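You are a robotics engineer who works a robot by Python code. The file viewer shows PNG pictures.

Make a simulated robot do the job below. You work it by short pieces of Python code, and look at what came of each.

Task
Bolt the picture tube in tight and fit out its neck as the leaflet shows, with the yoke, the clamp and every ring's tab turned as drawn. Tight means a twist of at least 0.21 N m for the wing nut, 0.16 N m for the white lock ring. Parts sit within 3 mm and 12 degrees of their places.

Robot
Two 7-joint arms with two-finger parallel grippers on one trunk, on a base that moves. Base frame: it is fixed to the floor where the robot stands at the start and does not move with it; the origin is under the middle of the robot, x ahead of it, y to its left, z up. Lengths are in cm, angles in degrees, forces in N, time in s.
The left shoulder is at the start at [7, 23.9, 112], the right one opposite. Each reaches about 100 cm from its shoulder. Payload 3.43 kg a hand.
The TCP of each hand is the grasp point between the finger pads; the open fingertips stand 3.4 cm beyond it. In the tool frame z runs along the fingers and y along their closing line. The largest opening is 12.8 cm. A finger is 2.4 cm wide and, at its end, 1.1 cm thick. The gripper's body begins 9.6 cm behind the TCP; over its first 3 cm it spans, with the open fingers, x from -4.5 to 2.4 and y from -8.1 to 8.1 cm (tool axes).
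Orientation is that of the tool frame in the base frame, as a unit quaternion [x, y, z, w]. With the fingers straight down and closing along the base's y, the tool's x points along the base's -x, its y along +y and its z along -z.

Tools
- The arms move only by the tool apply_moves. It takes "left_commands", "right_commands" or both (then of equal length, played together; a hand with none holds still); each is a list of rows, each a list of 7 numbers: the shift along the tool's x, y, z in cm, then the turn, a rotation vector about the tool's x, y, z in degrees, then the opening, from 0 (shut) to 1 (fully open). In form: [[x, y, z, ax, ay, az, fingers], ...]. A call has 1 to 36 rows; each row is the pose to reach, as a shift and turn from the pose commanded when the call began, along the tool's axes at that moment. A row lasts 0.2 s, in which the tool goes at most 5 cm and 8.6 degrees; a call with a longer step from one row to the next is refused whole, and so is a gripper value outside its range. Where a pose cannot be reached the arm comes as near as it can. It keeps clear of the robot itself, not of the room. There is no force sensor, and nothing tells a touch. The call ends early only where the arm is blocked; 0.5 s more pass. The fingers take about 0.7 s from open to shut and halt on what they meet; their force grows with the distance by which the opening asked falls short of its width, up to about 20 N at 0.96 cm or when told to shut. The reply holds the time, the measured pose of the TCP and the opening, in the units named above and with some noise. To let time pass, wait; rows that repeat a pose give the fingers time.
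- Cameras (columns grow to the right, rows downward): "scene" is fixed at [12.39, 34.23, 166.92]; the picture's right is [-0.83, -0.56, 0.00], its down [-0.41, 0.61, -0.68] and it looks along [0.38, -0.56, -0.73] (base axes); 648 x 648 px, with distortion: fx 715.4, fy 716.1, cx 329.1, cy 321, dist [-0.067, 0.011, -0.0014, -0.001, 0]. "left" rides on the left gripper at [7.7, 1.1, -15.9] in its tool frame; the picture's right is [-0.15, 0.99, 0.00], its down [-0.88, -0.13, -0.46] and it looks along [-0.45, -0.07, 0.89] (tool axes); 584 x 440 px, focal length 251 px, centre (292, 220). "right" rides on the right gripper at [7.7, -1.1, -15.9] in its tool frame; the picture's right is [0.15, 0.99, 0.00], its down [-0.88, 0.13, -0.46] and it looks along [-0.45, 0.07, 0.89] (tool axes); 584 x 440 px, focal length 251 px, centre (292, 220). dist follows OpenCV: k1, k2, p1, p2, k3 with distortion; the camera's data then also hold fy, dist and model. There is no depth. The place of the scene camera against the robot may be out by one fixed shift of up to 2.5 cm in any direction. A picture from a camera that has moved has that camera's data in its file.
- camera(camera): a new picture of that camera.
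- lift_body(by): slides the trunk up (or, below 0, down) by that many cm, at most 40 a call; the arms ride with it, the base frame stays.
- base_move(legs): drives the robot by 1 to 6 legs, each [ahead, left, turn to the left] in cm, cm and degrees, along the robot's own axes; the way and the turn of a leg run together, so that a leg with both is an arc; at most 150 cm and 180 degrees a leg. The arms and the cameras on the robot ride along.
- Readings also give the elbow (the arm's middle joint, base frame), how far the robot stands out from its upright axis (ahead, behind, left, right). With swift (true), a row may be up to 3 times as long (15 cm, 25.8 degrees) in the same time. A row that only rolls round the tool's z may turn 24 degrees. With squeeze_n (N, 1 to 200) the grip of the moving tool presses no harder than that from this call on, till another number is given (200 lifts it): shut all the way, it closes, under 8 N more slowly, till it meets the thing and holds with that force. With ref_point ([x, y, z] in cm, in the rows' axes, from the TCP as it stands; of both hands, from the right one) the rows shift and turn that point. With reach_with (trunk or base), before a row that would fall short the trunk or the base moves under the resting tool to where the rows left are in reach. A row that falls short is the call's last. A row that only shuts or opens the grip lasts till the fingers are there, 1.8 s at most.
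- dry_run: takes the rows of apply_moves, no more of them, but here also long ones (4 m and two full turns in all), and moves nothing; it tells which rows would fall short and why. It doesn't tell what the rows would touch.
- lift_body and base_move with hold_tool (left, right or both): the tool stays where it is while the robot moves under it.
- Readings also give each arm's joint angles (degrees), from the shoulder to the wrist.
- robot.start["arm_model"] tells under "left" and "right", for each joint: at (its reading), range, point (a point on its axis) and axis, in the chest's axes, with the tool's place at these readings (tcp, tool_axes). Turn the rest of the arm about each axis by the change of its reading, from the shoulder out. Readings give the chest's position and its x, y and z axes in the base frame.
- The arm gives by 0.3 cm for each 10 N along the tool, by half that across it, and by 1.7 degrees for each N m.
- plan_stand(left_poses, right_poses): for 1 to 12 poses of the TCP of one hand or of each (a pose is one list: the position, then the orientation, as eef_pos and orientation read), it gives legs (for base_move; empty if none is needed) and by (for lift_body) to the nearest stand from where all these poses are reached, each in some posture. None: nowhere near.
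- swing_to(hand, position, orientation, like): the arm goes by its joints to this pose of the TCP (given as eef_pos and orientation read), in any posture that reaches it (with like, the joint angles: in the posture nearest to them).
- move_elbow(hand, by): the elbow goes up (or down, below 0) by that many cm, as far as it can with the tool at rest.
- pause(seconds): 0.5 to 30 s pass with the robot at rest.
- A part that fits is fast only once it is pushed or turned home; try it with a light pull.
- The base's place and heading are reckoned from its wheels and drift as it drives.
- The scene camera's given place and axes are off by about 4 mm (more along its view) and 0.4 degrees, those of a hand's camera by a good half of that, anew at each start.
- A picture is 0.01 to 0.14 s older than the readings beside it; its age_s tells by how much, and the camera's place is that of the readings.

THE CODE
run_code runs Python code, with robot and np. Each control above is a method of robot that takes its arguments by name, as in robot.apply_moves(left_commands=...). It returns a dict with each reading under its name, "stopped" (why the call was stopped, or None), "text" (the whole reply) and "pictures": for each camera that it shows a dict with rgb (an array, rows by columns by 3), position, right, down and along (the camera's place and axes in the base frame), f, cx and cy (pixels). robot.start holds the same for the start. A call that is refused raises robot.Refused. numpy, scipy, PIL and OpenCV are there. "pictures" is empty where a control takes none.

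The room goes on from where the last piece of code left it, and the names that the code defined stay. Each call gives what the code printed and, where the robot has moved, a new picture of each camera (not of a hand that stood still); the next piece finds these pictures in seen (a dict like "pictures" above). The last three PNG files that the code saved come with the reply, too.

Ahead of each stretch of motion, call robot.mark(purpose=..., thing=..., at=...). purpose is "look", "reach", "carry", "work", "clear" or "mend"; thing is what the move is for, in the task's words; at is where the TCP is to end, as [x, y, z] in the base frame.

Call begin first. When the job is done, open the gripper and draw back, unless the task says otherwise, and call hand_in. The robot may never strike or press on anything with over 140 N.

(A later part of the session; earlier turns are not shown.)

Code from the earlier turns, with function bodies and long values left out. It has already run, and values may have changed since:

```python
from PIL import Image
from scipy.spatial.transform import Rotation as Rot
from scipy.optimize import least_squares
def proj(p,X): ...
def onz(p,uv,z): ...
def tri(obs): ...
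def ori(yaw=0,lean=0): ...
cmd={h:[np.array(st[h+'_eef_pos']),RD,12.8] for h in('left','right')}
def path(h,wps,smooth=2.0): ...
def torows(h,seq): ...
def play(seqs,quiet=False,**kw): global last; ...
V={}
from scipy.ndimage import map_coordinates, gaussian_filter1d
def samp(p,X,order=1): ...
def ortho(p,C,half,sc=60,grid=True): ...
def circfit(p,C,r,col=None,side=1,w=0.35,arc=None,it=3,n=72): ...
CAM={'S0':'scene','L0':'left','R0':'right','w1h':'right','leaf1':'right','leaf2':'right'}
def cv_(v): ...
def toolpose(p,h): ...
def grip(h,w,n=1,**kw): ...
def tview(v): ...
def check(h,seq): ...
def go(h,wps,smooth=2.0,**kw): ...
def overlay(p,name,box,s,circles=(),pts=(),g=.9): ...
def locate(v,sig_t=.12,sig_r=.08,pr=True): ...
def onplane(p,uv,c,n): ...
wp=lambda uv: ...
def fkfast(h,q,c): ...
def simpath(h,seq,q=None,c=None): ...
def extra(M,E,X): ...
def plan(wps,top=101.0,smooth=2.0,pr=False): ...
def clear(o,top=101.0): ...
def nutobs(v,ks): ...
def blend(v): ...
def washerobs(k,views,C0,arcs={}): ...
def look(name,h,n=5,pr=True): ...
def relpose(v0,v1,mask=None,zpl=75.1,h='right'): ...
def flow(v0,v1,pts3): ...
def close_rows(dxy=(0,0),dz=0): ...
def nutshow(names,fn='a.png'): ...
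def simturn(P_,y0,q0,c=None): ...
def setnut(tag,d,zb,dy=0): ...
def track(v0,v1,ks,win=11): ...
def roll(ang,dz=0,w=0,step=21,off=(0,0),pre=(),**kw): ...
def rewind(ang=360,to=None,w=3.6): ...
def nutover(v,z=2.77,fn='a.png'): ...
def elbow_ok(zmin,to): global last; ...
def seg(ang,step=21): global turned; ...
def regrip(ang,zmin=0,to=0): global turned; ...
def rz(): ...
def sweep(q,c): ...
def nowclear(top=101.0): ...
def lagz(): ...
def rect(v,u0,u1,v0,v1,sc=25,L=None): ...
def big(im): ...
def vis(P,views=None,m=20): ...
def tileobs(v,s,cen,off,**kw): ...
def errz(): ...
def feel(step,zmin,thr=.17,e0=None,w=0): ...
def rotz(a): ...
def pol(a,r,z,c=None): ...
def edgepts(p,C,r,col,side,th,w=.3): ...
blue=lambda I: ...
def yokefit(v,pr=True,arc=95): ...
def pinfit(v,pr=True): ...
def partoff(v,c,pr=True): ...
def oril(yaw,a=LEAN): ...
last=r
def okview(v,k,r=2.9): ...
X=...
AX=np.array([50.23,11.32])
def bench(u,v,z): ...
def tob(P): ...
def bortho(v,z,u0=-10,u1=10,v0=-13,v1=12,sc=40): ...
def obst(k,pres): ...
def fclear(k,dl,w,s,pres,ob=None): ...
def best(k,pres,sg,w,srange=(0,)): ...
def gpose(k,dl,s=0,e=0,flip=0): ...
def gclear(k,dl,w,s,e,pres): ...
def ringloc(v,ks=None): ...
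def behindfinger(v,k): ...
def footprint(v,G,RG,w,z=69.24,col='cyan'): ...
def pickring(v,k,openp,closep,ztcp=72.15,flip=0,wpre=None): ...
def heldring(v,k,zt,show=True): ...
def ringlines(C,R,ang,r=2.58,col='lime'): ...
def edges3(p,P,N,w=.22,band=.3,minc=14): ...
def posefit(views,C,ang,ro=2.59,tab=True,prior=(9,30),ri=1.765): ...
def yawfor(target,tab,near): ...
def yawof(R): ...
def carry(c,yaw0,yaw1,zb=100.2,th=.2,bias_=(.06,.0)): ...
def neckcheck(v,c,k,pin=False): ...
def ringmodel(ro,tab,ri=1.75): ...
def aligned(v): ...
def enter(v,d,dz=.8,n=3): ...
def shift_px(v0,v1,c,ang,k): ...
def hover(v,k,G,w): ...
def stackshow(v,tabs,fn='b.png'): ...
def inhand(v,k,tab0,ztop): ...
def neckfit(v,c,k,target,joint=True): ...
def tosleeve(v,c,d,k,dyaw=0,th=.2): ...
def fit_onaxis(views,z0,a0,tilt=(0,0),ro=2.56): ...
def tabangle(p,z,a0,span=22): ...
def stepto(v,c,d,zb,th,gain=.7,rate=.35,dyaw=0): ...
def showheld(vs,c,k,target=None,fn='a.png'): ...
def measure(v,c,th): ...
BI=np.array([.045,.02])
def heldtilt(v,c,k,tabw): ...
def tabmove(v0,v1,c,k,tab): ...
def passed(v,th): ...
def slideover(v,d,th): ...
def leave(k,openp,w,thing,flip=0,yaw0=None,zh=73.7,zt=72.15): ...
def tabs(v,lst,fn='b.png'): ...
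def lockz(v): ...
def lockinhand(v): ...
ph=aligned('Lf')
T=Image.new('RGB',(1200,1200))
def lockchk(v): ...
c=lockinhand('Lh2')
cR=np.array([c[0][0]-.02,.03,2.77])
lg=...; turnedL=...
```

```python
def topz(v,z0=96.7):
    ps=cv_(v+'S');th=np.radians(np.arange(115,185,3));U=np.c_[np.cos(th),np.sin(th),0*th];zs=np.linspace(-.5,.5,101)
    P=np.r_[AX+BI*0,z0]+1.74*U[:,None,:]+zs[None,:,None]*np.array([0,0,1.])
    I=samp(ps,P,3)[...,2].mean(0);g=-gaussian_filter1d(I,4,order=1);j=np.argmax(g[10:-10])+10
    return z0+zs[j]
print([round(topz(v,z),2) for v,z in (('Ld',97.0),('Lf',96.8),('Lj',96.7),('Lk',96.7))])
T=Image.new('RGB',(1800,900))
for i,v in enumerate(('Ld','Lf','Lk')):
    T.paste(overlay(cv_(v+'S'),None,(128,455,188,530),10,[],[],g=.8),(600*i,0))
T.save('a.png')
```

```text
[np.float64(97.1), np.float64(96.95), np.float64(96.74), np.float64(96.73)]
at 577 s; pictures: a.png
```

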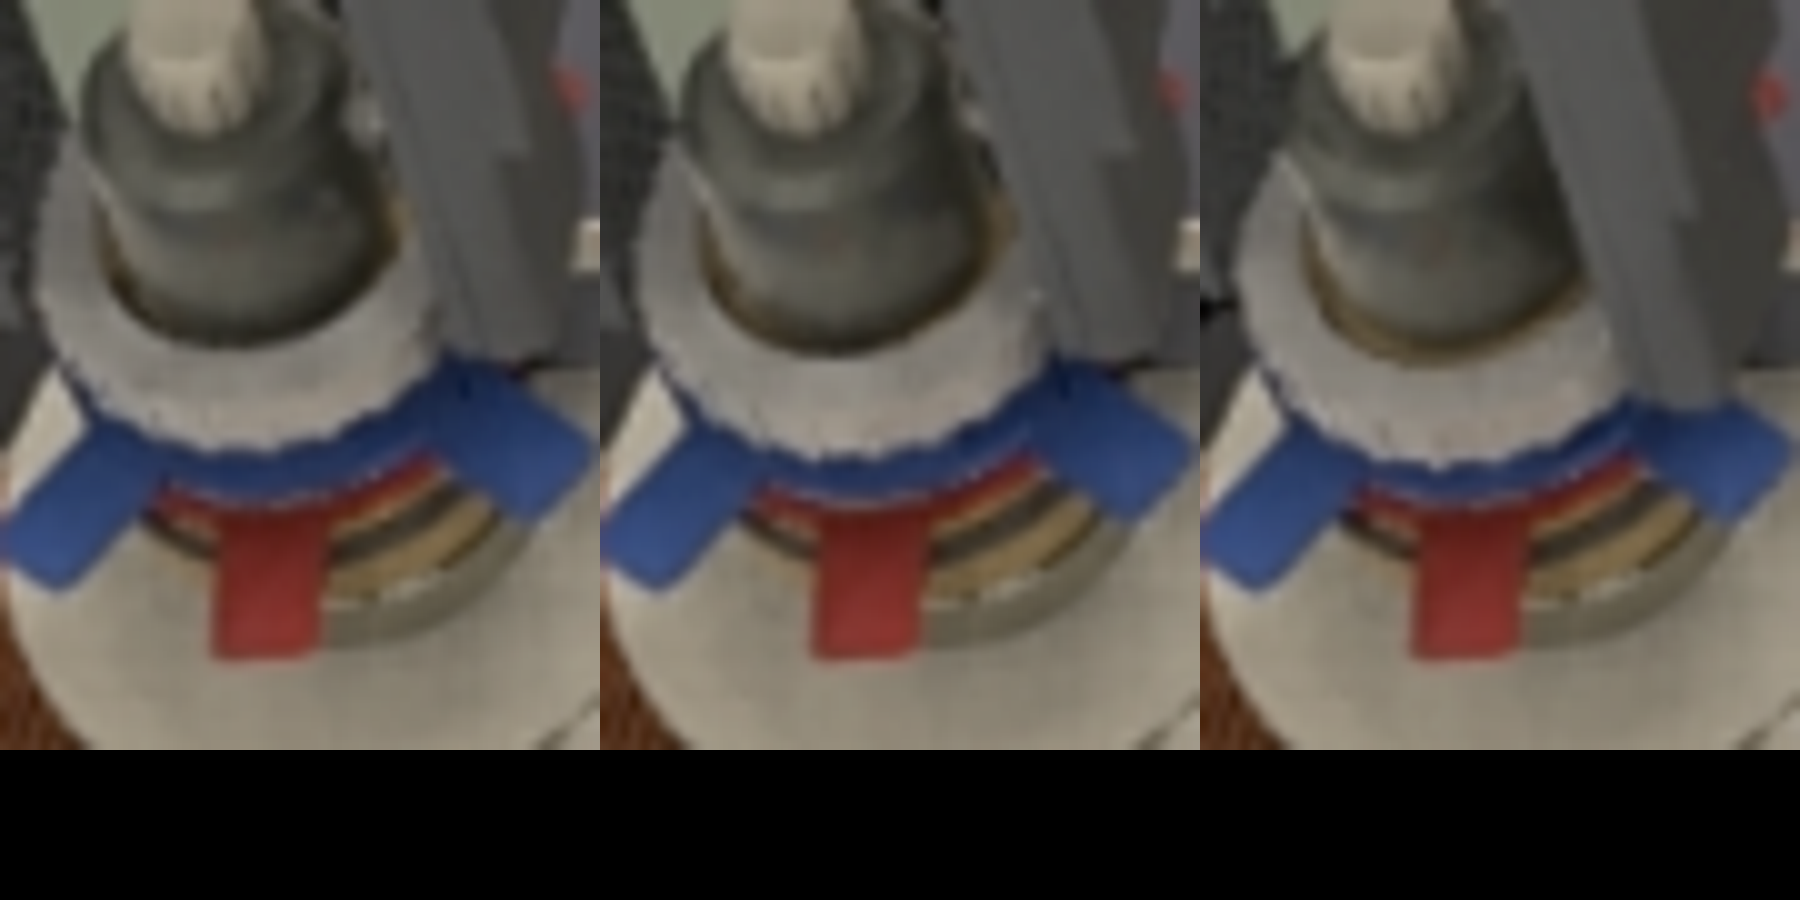

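```python
rewind(310,to=[50.29,11.42,99.52],w=5.9)
play({'right':close_rows()},quiet=True)
lg0=lockchk('Lm');c=lockinhand('Lm');print(c);cR=np.array([c[0][0]-.02,.03,2.77])
i=0;lg=0
for a in (110,45,45,45,40,25):
    roll(a,a/1800,off=cR[:2]);turnedL+=a;i+=1
    lg=lockchk('Lm%d'%i)
    if lg>.35: break
print(turnedL)
```

```text
rewind 310 pos [50.21 11.45 99.48] err [-0.08  0.03 -0.04] w 5.86 J3,7 -102.7 -148.3 elb z 130.02 None
Lm underside 95.85 t-cmd [-0.23 -0.17 -0.  ] need [-0.06  0.03] lag 0.16 w 4.71 yaw -120
   tabs scene [94.8, 130.2, 181.8] hand [91.8, 128.8, 181.5]
(array([0.18, 0.01, 2.77]), (np.float64(1.6963463393594038), np.float64(0.011779311304071949)))
roll 110 pos [50.19 11.46 99.43] err [-0.13 -0.22 -0.03] rot err [-0.61 -0.22  0.1 ] w 4.71 J3,7 -102.6 -37.9 elb z 129.88 None
Lm1 underside 95.75 t-cmd [-0.15 -0.2  -0.04] need [-0.09  0.  ] lag 0.01 w 4.71 yaw 130
   tabs scene [94.8, 130.2, 181.5] hand [91.5, 137.0, 183.2]
roll 45 pos [50.25 11.6  99.44] err [-0.19 -0.1   0.01] rot err [-0.57 -0.06  0.54] w 4.73 J3,7 -102.6 6.4 elb z 130.19 None
Lm2 underside 95.69 t-cmd [-0.2  -0.11 -0.07] need [-0.06 -0.1 ] lag 0.40 w 4.73 yaw 85
   tabs scene [94.8, 130.2, 181.5] hand [92.2, 128.2, 182.5]
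1065
at 585 s; pictures: scene, right
```

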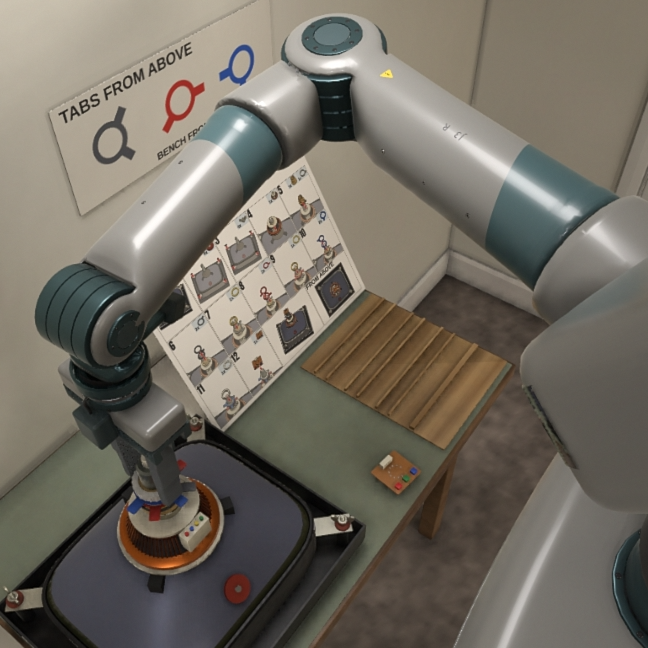

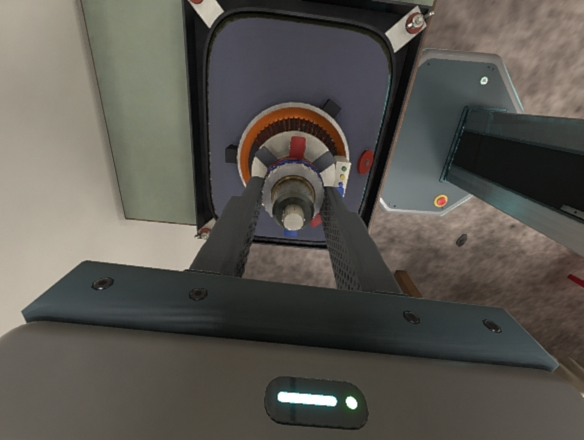

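```python
def knurl(v,r=2.42):
    tv=tview(v);c=lockinhand(v)[0];c[0]-=.02;th=np.radians(np.arange(-55,55,.25))
    out=0
    for r,dz in ((2.42,0),(2.46,0),(2.47,.8),(2.45,.9)):
        I=samp(tv,c+np.c_[r*np.cos(th),r*np.sin(th),0*th+dz],3).mean(-1);out=out+(I-gaussian_filter1d(I,30))
    return np.degrees(th),out
def kphase(v,n):
    th,o=knurl(v);z=(o*np.hanning(len(o))*np.exp(-1j*np.radians(th)*n)).sum();return np.abs(z),-np.degrees(np.angle(z))/n
for n in (16,18,20,24,30): print(n,[np.round(kphase(v,n),1) for v in ('Lm','Lm1','Lm2')])
T=Image.new('RGB',(1800,600))
for i,v in enumerate(('Lm','Lm1','Lm2')):
    T.paste(overlay(tview(v),None,(255,150,330,225),8,[],[],g=1.),(600*i,0))
T.save('a.png')
look('Lm2b','right',14)
```

```text
16 [array([620.3,   7.7]), array([289.6,  10.5]), array([1799. ,    8.5])]
18 [array([414.1,  -4.6]), array([898.8,  -1.8]), array([1716.4,    9.6])]
20 [array([2128. ,   -4.3]), array([3132.6,   -2.6]), array([3169.1,   -7.5])]
24 [array([3539.1,   -3.5]), array([5359.6,   -3. ]), array([5606.7,   -5.6])]
30 [array([314.4,   2.4]), array([1152.9,    5.4]), array([383.1,  -0.5])]
Lm2b tool [50.24 11.58 99.36] -cmd [-0.2  -0.11 -0.07] rot-cmd [-0.58 -0.07  0.4 ] w 4.73
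at 585 s; pictures: a.png
```

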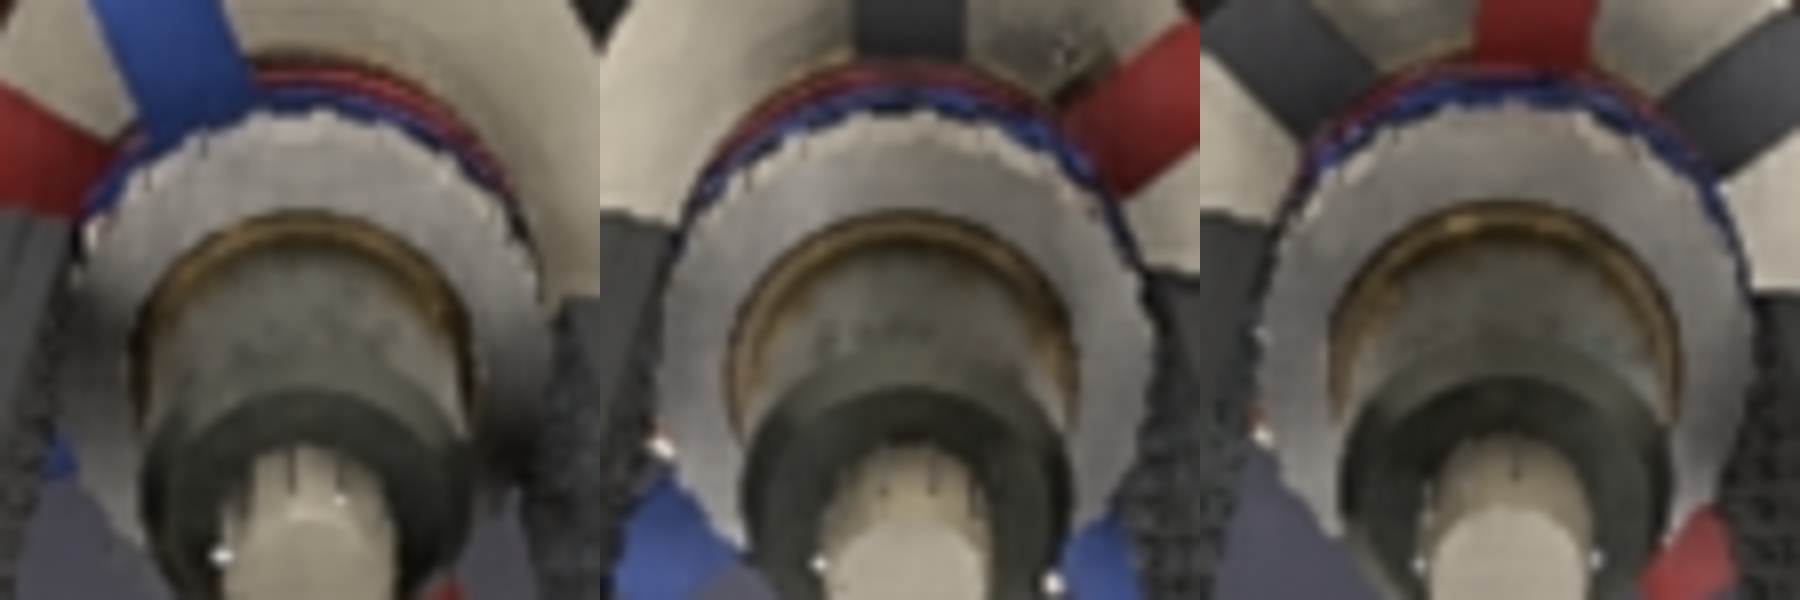

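```python
cR=np.array([.05,.03,2.77])
roll(12,0,off=cR[:2],step=6);turnedL+=12
lg=lockchk('Lm3');print(np.round(kphase('Lm3',24),1),lockinhand('Lm2')[0],lockinhand('Lm3')[0], last['right_joint angles'])
```

```text
roll 12 pos [50.24 11.83 99.43] err [-0.21  0.14 -0.  ] rot err [-0.32  0.05  0.01] w 4.58 J3,7 -103.2 18.7 elb z 130.59 None
Lm3 underside 95.81 t-cmd [-0.13  0.06  0.04] need [-0.16 -0.36] lag 0.13 w 4.58 yaw 73
   tabs scene [94.8, 130.2, 181.5] hand [92.2, 128.5, 183.5]
[5526.7    0.6] [0.22 0.02 2.77] [0.42 0.02 2.77] [96.5, 22.7, -103.2, 115.1, 90.7, -78.0, 18.7]
at 586 s; pictures: scene, right
```

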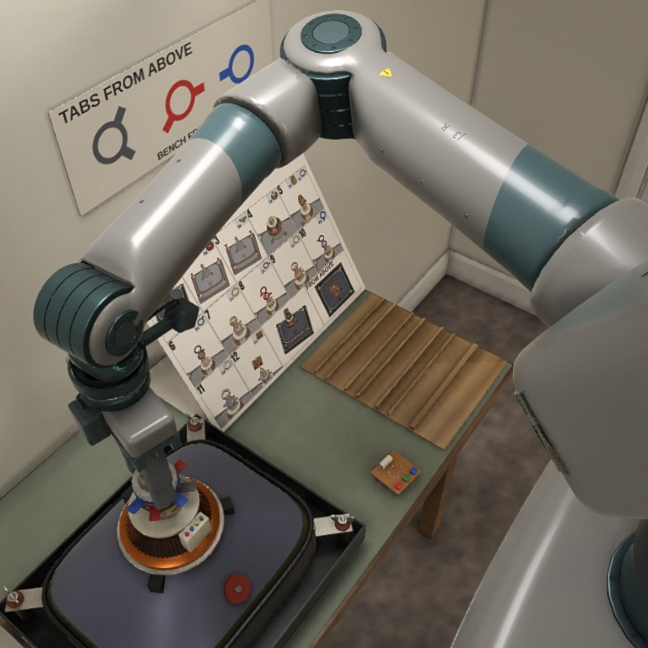

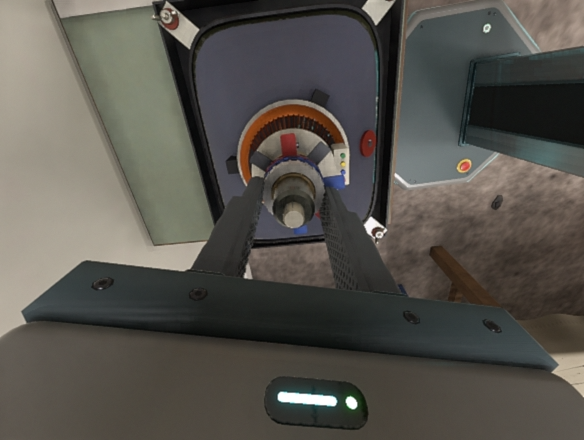

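```python
cR=np.array([.40,.02,2.77])
def lockstep(a,v,**kw):
    global cR,phL
    roll(a,0,off=cR[:2],step=6,**kw)
    lg=lockchk(v);c=lockinhand(v)[0];cR=np.array([c[0]-.02,.02,2.77]);k=kphase(v,24)[1]
    sl=(phL-k+2)%15-2;phL=k
    print('   ring x in hand %.2f'%c[0],'slip %.1f of %d'%(sl,a));return lg
phL=kphase('Lm3',24)[1]
lg=lockstep(10,'Lp1',squeeze_n=200)
if lg<.6: lg=lockstep(10,'Lp2')
```

```text
roll 10 pos [50.35 11.81 99.31] err [-0.16  0.15 -0.12] rot err [-0.12  0.2   0.5 ] w 4.53 J3,7 -103.0 28.0 elb z 130.2 None
Lp1 underside 95.74 t-cmd [-0.08  0.02 -0.03] need [-0.09 -0.06] lag 0.30 w 4.53 yaw 63
   tabs scene [94.5, 130.8, 181.5] hand [92.2, 119.3, 182.3]
   ring x in hand 0.48 slip 0.0 of 10
roll 10 pos [50.47 11.68 99.36] err [-0.11  0.07 -0.07] rot err [ 0.1  -0.21  1.26] w 4.59 J3,7 -102.8 37.2 elb z 129.97 None
Lp2 underside 95.67 t-cmd [-0.17 -0.   -0.09] need [-0.05 -0.  ] lag 1.36 w 4.59 yaw 53
   tabs scene [94.8, 130.2, 181.2] hand [92.5, 140.0, 182.5]
   ring x in hand 0.44 slip 1.1 of 10
at 588 s; pictures: scene, right
```

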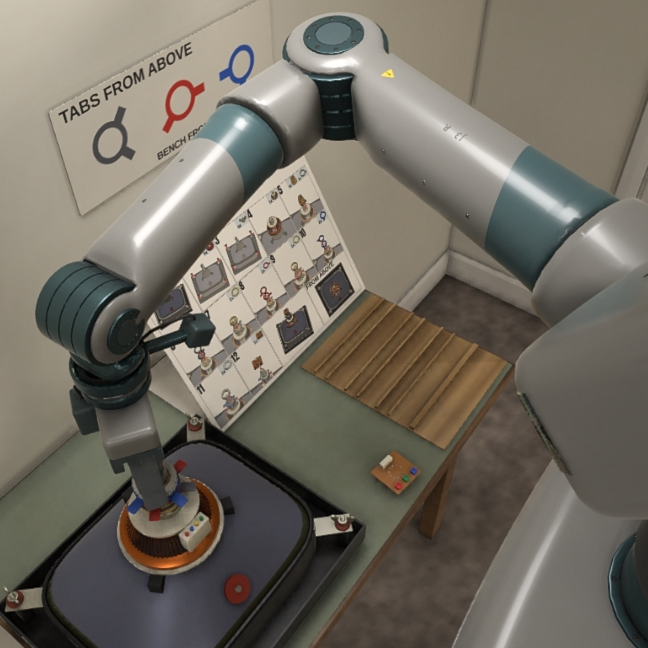

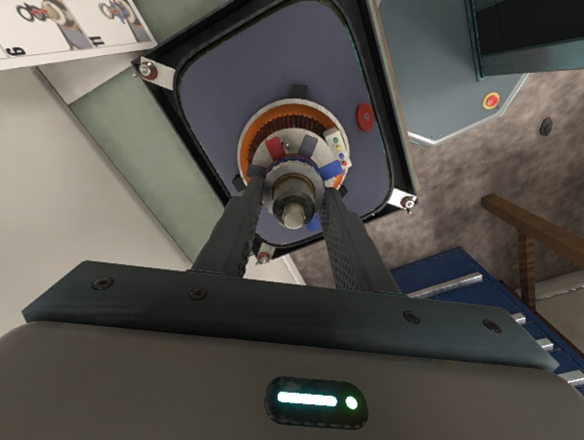

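```python
robot.mark(purpose='clear',thing='white lock ring',at=list(cmd['right'][0]))
grip('right',6.6)
look('Lq','right',5);look('LqS','scene',10)
print({k:X[k] for k in X if k.startswith('dot') or 'pcb' in k.lower()})
cand=[]
for k in V:
    if CAM.get(k,'x') in('right','left'):
        try:p=cv_(k)
        except Exception: continue
        P=np.array([35.2,-19.4,69.5]);u=proj(p,P);dist=np.linalg.norm(P-p['position'])
        if (P-p['position'])@p['along']>0 and 15<u[0]<570 and 15<u[1]<255: cand.append((round(dist),k,u.round().tolist(),np.round((p['position']-P)/dist,2).tolist()))
for c in sorted(cand)[:25]:print(c)
```

```text
right pos [50.49 11.72 99.39] err [-0.09  0.11 -0.04] rot err [-0.05 -0.15 -0.02] w 6.57 J [96.1, 22.9, -102.7, 115.0, 90.4, -78.1, 38.5] elb [47.3, -21.66, 130.08]
t 588.8 stopped None
Lq tool [50.47 11.77 99.41] -cmd [-0.1   0.16 -0.02] rot-cmd [ 0.11 -0.09 -0.11] w 6.57
{'dot0': array([ 35.05, -20.41,  69.54]), 'dot1': array([ 35.69, -20.33,  69.56]), 'dot2': array([ 36.19, -19.9 ,  69.54]), 'dot3': array([ 36.34, -19.27,  69.53]), 'dot4': array([ 36.11, -18.67,  69.49]), 'dot5': array([ 35.58, -18.29,  69.51]), 'dot6': array([ 34.94, -18.27,  69.55]), 'dot7': array([ 34.39, -18.63,  69.53]), 'dot8': array([ 34.14, -19.24,  69.51])}
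(26, 'NRd', [191.0, 29.0], [-0.14, 0.31, 0.94])
(27, 'NRn4', [394.0, 37.0], [0.18, 0.3, 0.94])
(28, 'NRl', [196.0, 30.0], [-0.13, 0.3, 0.94])
(28, 'NRt2b', [167.0, 64.0], [-0.19, 0.35, 0.92])
(29, 'NRend', [440.0, 127.0], [0.27, 0.42, 0.87])
(29, 'NRt5', [435.0, 137.0], [0.28, 0.41, 0.87])
(31, 'NRh', [211.0, 43.0], [-0.12, 0.26, 0.96])
(37, 'mid2', [338.0, 159.0], [0.01, -0.29, 0.96])
(42, 'FRh', [570.0, 65.0], [0.68, 0.13, 0.72])
(55, 'R1b', [499.0, 16.0], [0.35, 0.45, 0.82])
(56, 'Lj', [83.0, 62.0], [0.14, 0.57, 0.81])
(56, 'Lm1', [498.0, 82.0], [0.36, 0.46, 0.81])
(56, 'R1a', [495.0, 17.0], [0.35, 0.44, 0.83])
(56, 'R2e', [91.0, 142.0], [0.15, 0.6, 0.78])
(56, 'R2f', [92.0, 142.0], [0.15, 0.6, 0.78])
(57, 'G1s', [465.0, 206.0], [0.39, 0.53, 0.75])
(57, 'R2b', [94.0, 141.0], [0.15, 0.6, 0.79])
(57, 'R2c', [94.0, 142.0], [0.14, 0.6, 0.79])
(57, 'R2d', [92.0, 141.0], [0.15, 0.6, 0.79])
(58, 'R1n', [479.0, 22.0], [0.33, 0.42, 0.85])
(58, 'R2a', [99.0, 139.0], [0.15, 0.59, 0.8])
(58, 'Y1e', [451.0, 216.0], [0.38, 0.53, 0.76])
(58, 'Y1f', [453.0, 218.0], [0.39, 0.53, 0.75])
(59, 'G1n2', [455.0, 198.0], [0.37, 0.51, 0.78])
(59, 'G1n3', [457.0, 199.0], [0.38, 0.51, 0.77])
at 589 s; pictures: scene, right
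```

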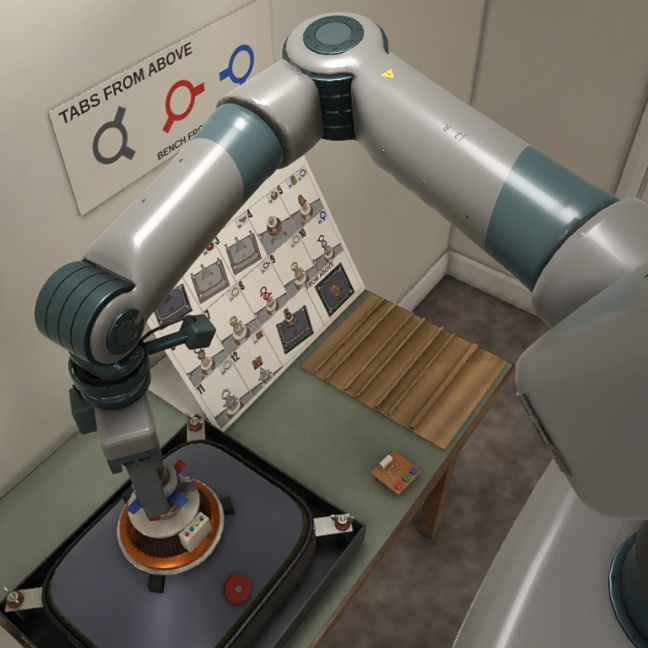

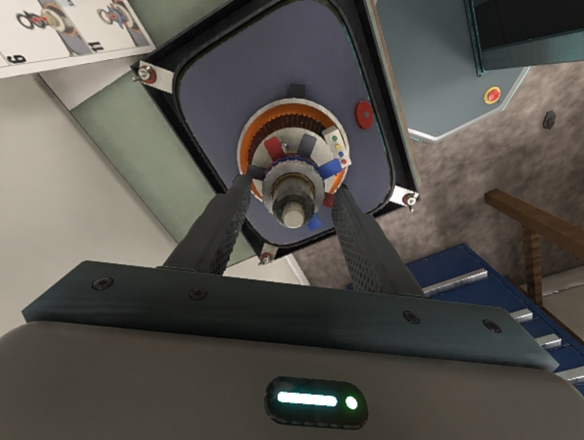

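```python
PC=np.array([35.25,-19.32,69.53])
T=Image.new('RGB',(1800,1200))
for i,v in enumerate(['LqS','NRt2b','NRend','mid2','NRt5','NRn4']):
    T.paste(Image.fromarray(ortho(cv_(v),PC,5,60)),(600*(i%3),600*(i//3)))
T.save('a.png')
P0=np.array([X['dot%d'%i] for i in range(9)])
f=least_squares(lambda x:np.linalg.norm(P0[:,:2]-x[:2],axis=1)-x[2],[35.2,-19.3,1.1]);print(f.x,np.degrees(np.arctan2(P0[:,1]-f.x[1],P0[:,0]-f.x[0])))
```

```text
[ 35.24 -19.33   1.1 ] [-99.86 -65.73 -30.97   3.01  37.24  71.65 105.84 140.73 175.17]
at 589 s; pictures: a.png
```

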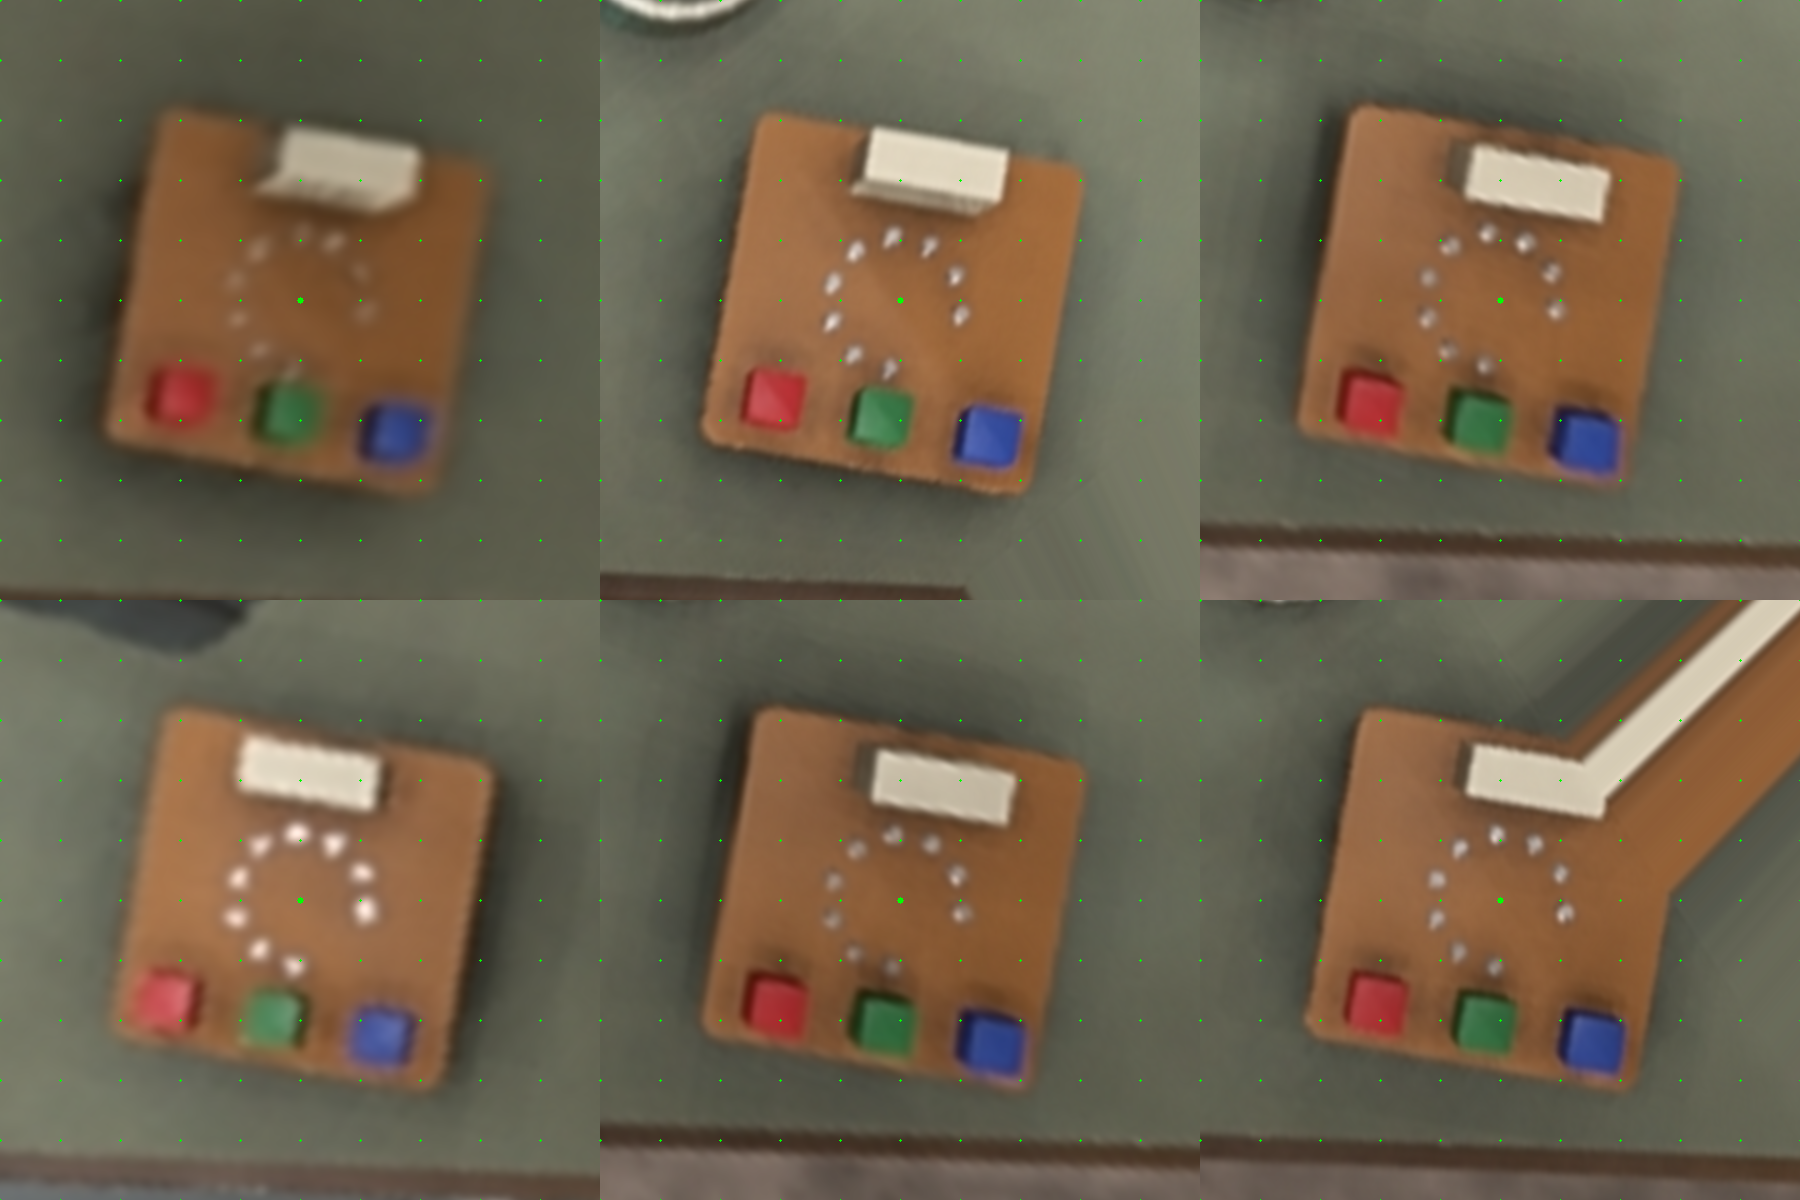

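```python
obs=[]
for v in ['B1n','B1a','B2n','Ln','Lk','Lj','Lm','Lm1','Lm2','Lq','B1r','B2r']:
    ph=aligned(v)
    try:
        o=circfit(ph,np.r_[AX,101.0],.62,None,1,w=.12,arc=None,it=4)
        t,R=toolpose(ph,'right')
        print(v,'yaw %.0f'%yawof(R),'z %.1f'%t[2],(o[0][:2]-AX).round(3),'r %.3f e %.3f n %.2f'%o[1:]);obs.append((ph,proj(ph,o[0])))
    except Exception as e: print(v,e)
print(tri(obs))
T=Image.new('RGB',(1800,600))
for i,v in enumerate(['B1n','Lq','Lk']):
    ph=aligned(v);u=proj(ph,np.r_[AX,100.6]);T.paste(overlay(ph,None,(u[0]-25,u[1]-28,u[0]+25,u[1]+22),12,[(np.r_[AX,101.],.62,'red'),(np.r_[AX,99.7],.66,'cyan')],[],g=1.),(600*i,0))
T.save('a.png')
```

```text
B1n yaw -2 z 103.3 [0.07 0.07] r 0.617 e 0.014 n 0.97
B1a yaw -2 z 99.9 [0.06 0.08] r 0.633 e 0.023 n 0.83
B2n yaw 87 z 103.5 [0.04 0.04] r 0.611 e 0.011 n 1.00
Ln yaw -120 z 103.7 [ 0.08 -0.01] r 0.605 e 0.017 n 0.93
Lk yaw -70 z 99.5 [0.08 0.11] r 0.677 e 0.025 n 0.86
Lj yaw -15 z 99.4 [0.05 0.08] r 0.607 e 0.009 n 0.78
Lm yaw -120 z 99.5 [0.13 0.12] r 0.695 e 0.021 n 0.86
Lm1 yaw 130 z 99.4 [0.06 0.03] r 0.606 e 0.014 n 0.83
Lm2 yaw 85 z 99.4 [0.05 0.04] r 0.605 e 0.011 n 0.94
Lq yaw 53 z 99.4 [0.08 0.05] r 0.611 e 0.010 n 1.00
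B1r yaw -2 z 98.3 [0.09 0.06] r 0.620 e 0.010 n 0.71
B2r yaw 89 z 98.8 [0.06 0.05] r 0.606 e 0.011 n 1.00
(array([ 50.3 ,  11.38, 100.98]), [array([-0.2, -0. ]), array([-0.3, -0. ]), array([-0.5,  0.1]), array([-0.4, -0.8]), array([-0.5,  0.3]), array([-0.3,  0.2]), array([-0.5,  0.8]), array([-0.5,  0. ]), array([-0.4,  0.1]), array([ 0.2, -0.1]), array([ 0. , -0.4]), array([-0.3, -0. ])])
at 589 s; pictures: a.png
```

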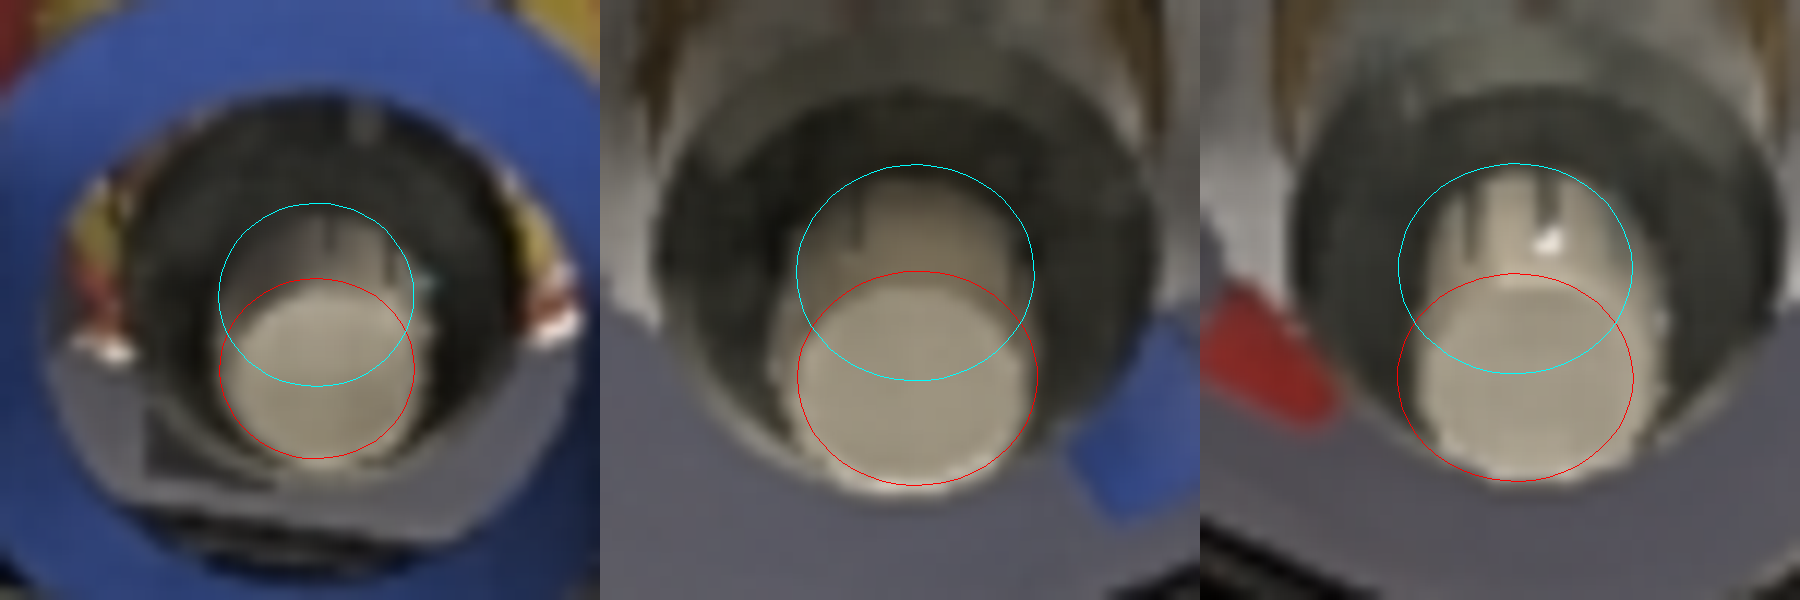

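```python
BP=np.array([.07,.06])
ps=cv_('LqS')
for uv in ((365,535),(343,522),(205,420)):
    print([onz(ps,np.array(uv,float),z).round(1) for z in (72,75)])
PC=np.array([35.24,-19.33,69.5]);yawP=-9.6;RP=ori(yawP)
P0,R0,wrel=cmd['right'];yaw0=yawof(R0);y=lambda f:ori(yaw0+(yawP-yaw0)*f)
wps=[(P0+[0,0,2],R0,wrel,2.5),([P0[0],P0[1],106.8],y(.1),wrel,3.8),([46,0,106],y(.4),7.2,4.5),([37.5,-17,92],y(.9),7.2,4.5),([PC[0],PC[1],80],RP,7.2,4.5),([PC[0],PC[1],74.6],RP,7.2,2.4)]
seq=path('right',wps,1.5);dd=np.array([[np.linalg.norm(s[0][:2]-AX),s[0][2]] for s in seq]);m=(dd[:,0]<7.5)&(dd[:,0]>1)
print('lowest pass',dd[m,1].min()-3.4);plan(wps,smooth=1.5);print(check('right',seq))
print(np.array([s[0] for s in seq]).round(1))
print({k:last[k] for k in last if 'stand' in k or 'chest' in k})
```

```text
[array([33. , -6.7, 72. ]), array([32.3, -5.4, 75. ])]
[array([36.7, -6.6, 72. ]), array([35.9, -5.3, 75. ])]
[array([64.4, -9.1, 72. ]), array([62.7, -7.7, 75. ])]
lowest pass 103.1182167361119
rows 17 min clearance upper/fore/hand [27.7 16.9  1.5] Jmin [  70.   23. -122.  114.   49.  -82.   37.] Jmax [103.  70. -99. 139.  98. -58.  85.] end [  70.   65. -122.  125.   49.  -58.   85.] [ 26. -45. 118.]
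None
[[ 50.6  11.6 100.3]
 [ 50.6  11.6 103.1]
 [ 50.2  10.8 105.9]
 [ 49.    7.5 106.5]
 [ 47.3   3.4 106.2]
 [ 45.7  -0.4 105.2]
 [ 44.1  -3.7 102.9]
 [ 42.5  -6.9 100.3]
 [ 40.9 -10.1  97.7]
 [ 39.3 -13.3  95. ]
 [ 37.9 -16.2  92.2]
 [ 36.8 -17.7  88.4]
 [ 36.  -18.5  84.1]
 [ 35.4 -19.2  80.3]
 [ 35.2 -19.3  77.5]
 [ 35.2 -19.3  75.4]
 [ 35.2 -19.3  74.6]]
{'stands out': [57.1, 29.9, 69.9, 44.5], 'chest position': [0.37, 16.38, 126.4], 'chest axes': [[1.0, 0.0005, -0.0038], [-0.0005, 1.0, -0.0014], [0.0038, 0.0014, 1.0]]}
at 589 s; pictures: scene
```

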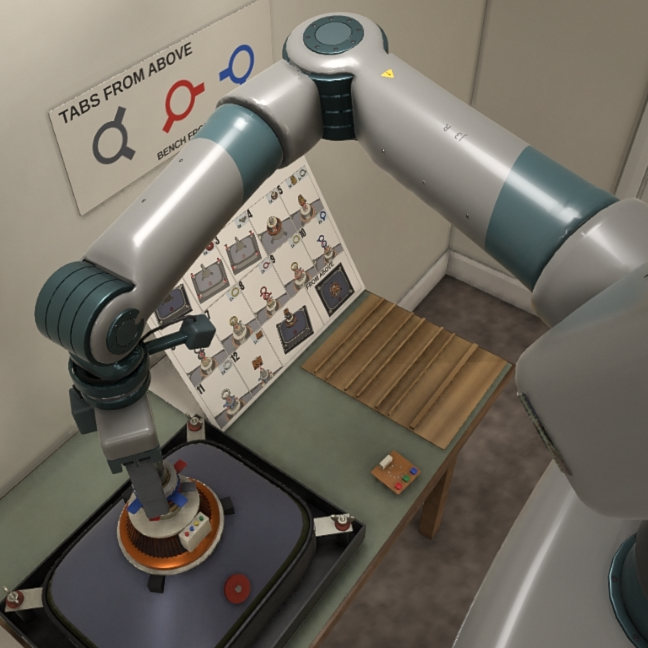

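```python
print([j['range'] for j in robot.start['arm_model']['right']['joints']] if 'joints' in robot.start['arm_model']['right'] else robot.start['arm_model']['right'])
wps=[(P0+[0,0,2],R0,wrel,2.5),([P0[0],P0[1],106.8],y(.1),wrel,3.8),([48,0,106],y(.4),7.2,4.5),([41,-17.5,92],y(.9),7.2,4.5),([PC[0]+.3,PC[1],80],RP,7.2,4.5),([PC[0],PC[1],74.6],RP,7.2,2.4)]
seq=path('right',wps,1.5);dd=np.array([[np.linalg.norm(s[0][:2]-AX),s[0][2]] for s in seq]);m=(dd[:,0]<7.5)&(dd[:,0]>1)
print('lowest pass',dd[m,1].min()-3.4); plan(wps,smooth=1.5)
print(robot.dry_run(right_commands=torows('right',seq))['text'])
```

```text
{'at': [20.43, 124.55, 0.13, 115.76, 129.21, -94.78, 21.12], 'range': [[-66.0, 170.0], [-23.0, 147.0], [-147.0, 147.0], [2.0, 144.0], [-164.0, 164.0], [-115.0, 115.0], [-172.0, 172.0]], 'point': [[6.68, -16.12, 0.08], [6.68, -23.74, 0.1], [4.11, -34.31, 6.94], [1.18, -58.98, 24.06], [11.93, -57.52, 27.06], [33.2, -49.3, 29.05], [33.23, -49.31, 23.55]], 'axis': [[0.0, -1.0, 0.0018], [-0.9361, -0.0006, -0.3517], [-0.1995, -0.8227, 0.5324], [-0.2918, 0.5685, 0.7692], [0.9292, 0.3593, 0.0869], [0.3603, -0.9328, 0.0043], [0.0049, -0.0027, -1.0]], 'slides': [False, False, False, False, False, False, False], 'tcp': [33.32, -49.36, 5.45], 'tool_axes': [[-1.0, 0.0, -0.0049], [0.0, 1.0, -0.0027], [0.0049, -0.0027, -1.0]]}
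lowest pass 103.10151094981846
rows 17 min clearance upper/fore/hand [27.7 16.9  1.2] Jmin [  70.   23. -121.  114.   49.  -82.   37.] Jmax [103.  69. -99. 134.  98. -58.  84.] end [  70.   65. -121.  125.   49.  -58.   84.] [ 26. -45. 118.]
every row is in reach
at 589 s; pictures: scene
```

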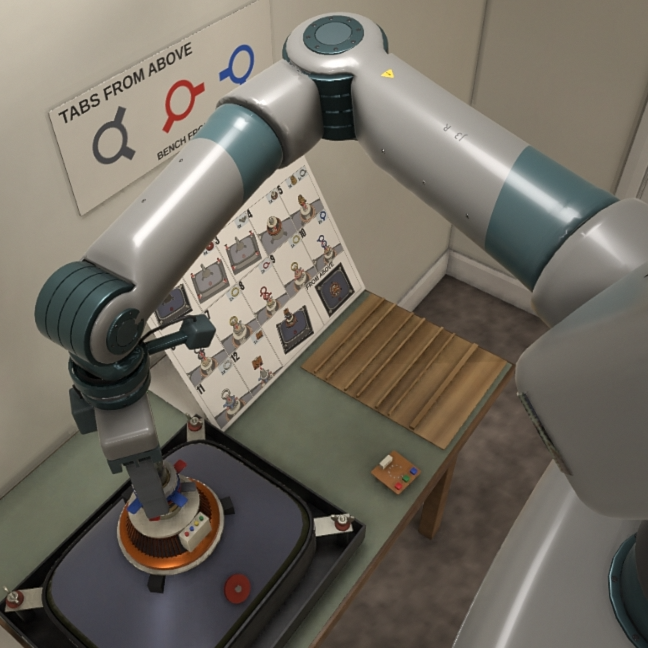

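```python
robot.mark(purpose='reach',thing='neck board',at=[PC[0],PC[1],71.9])
play({'right':seq})
look('Ph','right',6);look('PhS','scene',8)
def sqfit(p,C,ang,h=2.8,hide=None):
    """square board outline; returns centre, angle, half sizes"""
    x=np.r_[C[:2],ang,h,h]
    for it in range(3):
        Q=Rot.from_euler('z',x[2],degrees=True);Pp=[];Nn=[];K=[]
        for k,(n,t_) in enumerate((((1,0,0),(0,1,0)),((-1,0,0),(0,1,0)),((0,1,0),(1,0,0)),((0,-1,0),(1,0,0)))):
            for s in np.linspace(-2.5,2.5,26):
                if hide and hide(k,s): continue
                Pp.append(np.array(n)*x[3+k//2]+np.array(t_)*s);Nn.append(n);K.append(k)
        Pp=np.r_[x[:2],C[2]]+Q.apply(Pp);Nn=Q.apply(np.array(Nn,float));K=np.array(K)
        s=np.linspace(-.3,.3,41);I=samp(p,Pp[:,None]+Nn[:,None]*s[None,:,None],3);f=(I[...,0]-I[...,1])
        g=-gaussian_filter1d(f,2,axis=1,order=1);j=np.argmax(g[:,2:-2],1)+2;ii=np.arange(len(j));a,b,c=g[ii,j-1],g[ii,j],g[ii,j+1]
        Ed=Pp+Nn*(s[j]+np.clip(.5*(a-c)/(a-2*b+c-1e-9),-1,1)*.015)[:,None];ok=b>.3*np.percentile(b,70)
        def res(x):
            q=Rot.from_euler('z',-x[2],degrees=True).apply(Ed-np.r_[x[:2],C[2]])
            return np.choose(K,[q[:,0]-x[3],-q[:,0]-x[3],q[:,1]-x[4],-q[:,1]-x[4]])[ok]
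        r=least_squares(res,x,loss='cauchy',f_scale=.02);x=r.x
    print('square',x.round(3),'e %.3f'%np.median(np.abs(r.fun)));return x
def sqlines(x,z):
    Q=Rot.from_euler('z',x[2],degrees=True);return [np.r_[x[:2],z]+Q.apply([[x[3],x[4],0],[x[3],-x[4],0],[-x[3],-x[4],0],[-x[3],x[4],0],[x[3],x[4],0]])]
ph=cv_('Ph');xs=sqfit(ph,PC,yawP);xS=sqfit(cv_('PhS'),PC,yawP)
t,R=toolpose(ph,'right');print('to go',xs[:2]-t[:2],xs[2]-yawof(R))
overlay(ph,'a.png',(215,115,375,265),5,[],sqlines(xs,69.5)+footprint('Ph',t,R,7.2))
tabs('PhS',[(-136,94.2),(130,94.8),(-89,94.6),(181,95.45),(93,95.65)])
```

```text
right pos [ 35.09 -19.23  74.56] err [-0.15  0.1  -0.04] rot err [ 0.1  -0.12 -0.04] w 7.15 J [69.0, 65.2, -120.5, 126.0, 48.2, -58.3, 85.3] elb [25.5, -45.21, 117.74]
t 593.3 stopped None
Ph tool [ 35.15 -19.3   74.63] -cmd [-0.09  0.03  0.03] rot-cmd [ 0.13 -0.1  -0.01] w 7.15
square [ 35.14 -19.21  -9.98   2.82   2.81] e 0.008
square [ 35.2  -19.29  -9.94   2.82   2.81] e 0.041
to go [-0.01  0.09] -0.3698657965821628
Traceback (most recent call last):
  File "code263", line 26, in <module>
    overlay(ph,'a.png',(215,115,375,265),5,[],sqlines(xs,69.5)+footprint('Ph',t,R,7.2))
    ~~~~~~~^^^^^^^^^^^^^^^^^^^^^^^^^^^^^^^^^^^^^^^^^^^^^^^^^^^^^^^^^^^^^^^^^^^^^^^^^^^^
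  File "code37", line 23, in overlay
    for X_,col in pts:
        ^^^^^^
ValueError: too many values to unpack (expected 2)
at 593 s; pictures: scene, right
```

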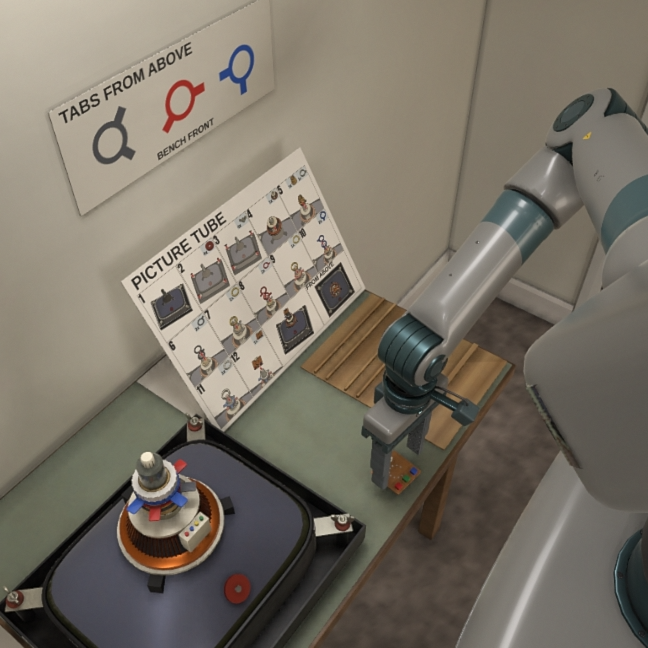

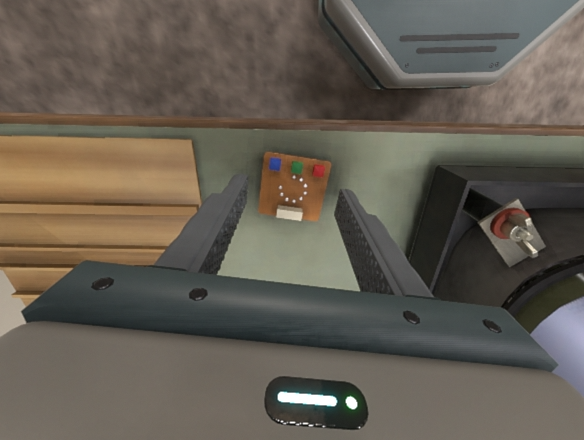

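```python
def sqlines(x,z):
    Q=Rot.from_euler('z',x[2],degrees=True);return [(np.r_[x[:2],z]+Q.apply([[x[3],x[4],0],[x[3],-x[4],0],[-x[3],-x[4],0],[-x[3],x[4],0],[x[3],x[4],0]]),'lime')]
overlay(ph,'a.png',(215,115,375,265),5,[],sqlines(xs,69.5)+footprint('Ph',t,R,7.2))
tabs('PhS',[(-138,94.2),(130,94.8),(-89,94.6),(181,95.45),(94,95.65)])
```

```text
-138 [-138.2 -138.  -138. ]
130 [130.5 130.5 130.5]
-89 [-89.2 -89.2 -89.5]
181 [181.5 181.8 181.8]
94 [94.8 93.8 93. ]
at 593 s; pictures: a.png, b.png
```

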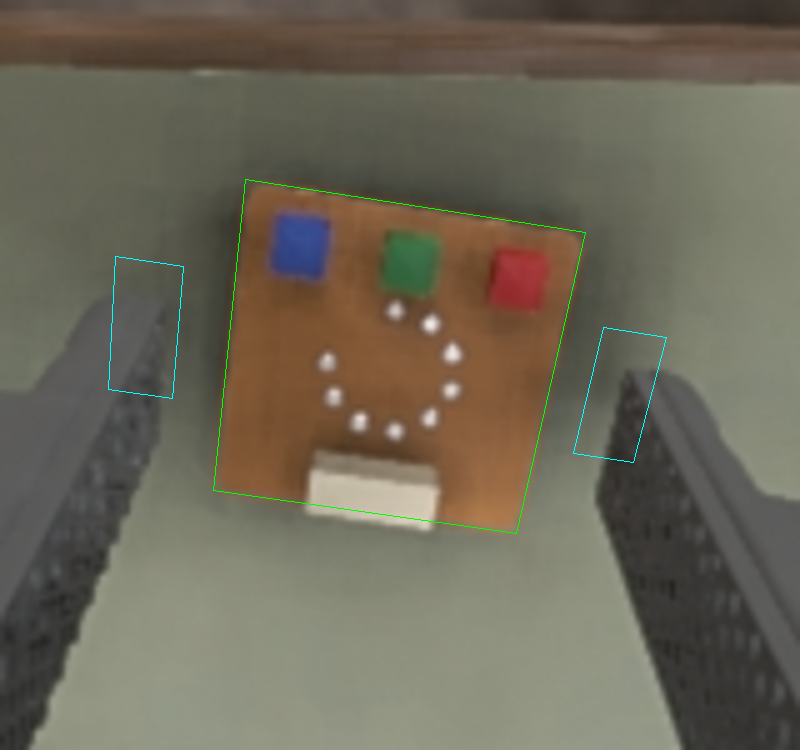

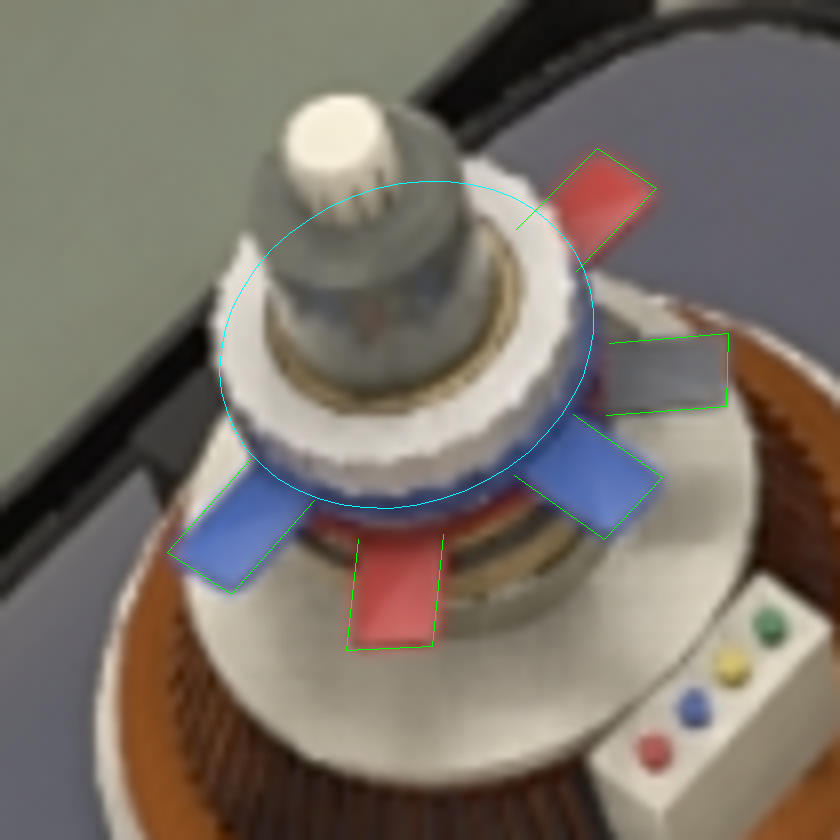

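```python
p0,R0,_=cmd['right'];yawP=-9.95;RP=ori(yawP)
P=np.r_[p0[:2]+np.array([-.01,.07]),71.9]
go('right',[(P,RP,6.8,1.4)],1)
if errz()<.3:
    play({'right':[(P,RP,0)]})
    look('Pg','right',6);look('PgS','scene',5);ph=cv_('Pg');t,R=toolpose(ph,'right')
    xs=sqfit(ph,PC,yawP,hide=lambda k,s:(k>=2 and s>-1.6) or (k==0 and abs(s)<1.4))
    print('in tool',R.inv().apply(np.r_[xs[:2],69.5]-t),xs[2]-yawof(R))
    overlay(ph,'a.png',(215,125,375,265),6,[],sqlines(xs,69.5))
```

```text
right pos [ 35.27 -19.33  71.79] err [ 0.04 -0.07 -0.11] rot err [ 0.1  -0.12  0.31] w 6.85 J [67.4, 63.0, -122.1, 122.7, 46.3, -55.6, 86.6] elb [26.49, -44.73, 116.39]
t 594.4 stopped None
right pos [ 35.32 -19.28  71.79] err [ 0.09 -0.02 -0.11] rot err [-0.01 -0.11  0.08] w 5.51 J [67.3, 63.0, -121.8, 122.7, 46.3, -55.8, 87.0] elb [26.85, -44.28, 116.51]
t 595.5 stopped None
Pg tool [ 35.3  -19.38  71.89] -cmd [ 0.07 -0.12 -0.01] rot-cmd [ 0.04 -0.11 -0.09] w 5.51
square [ 35.22 -19.33  -9.99   2.82   2.8 ] e 0.008
in tool [0.09 0.03 2.39] 0.04265353770497882
at 596 s; pictures: scene, right, a.png
```

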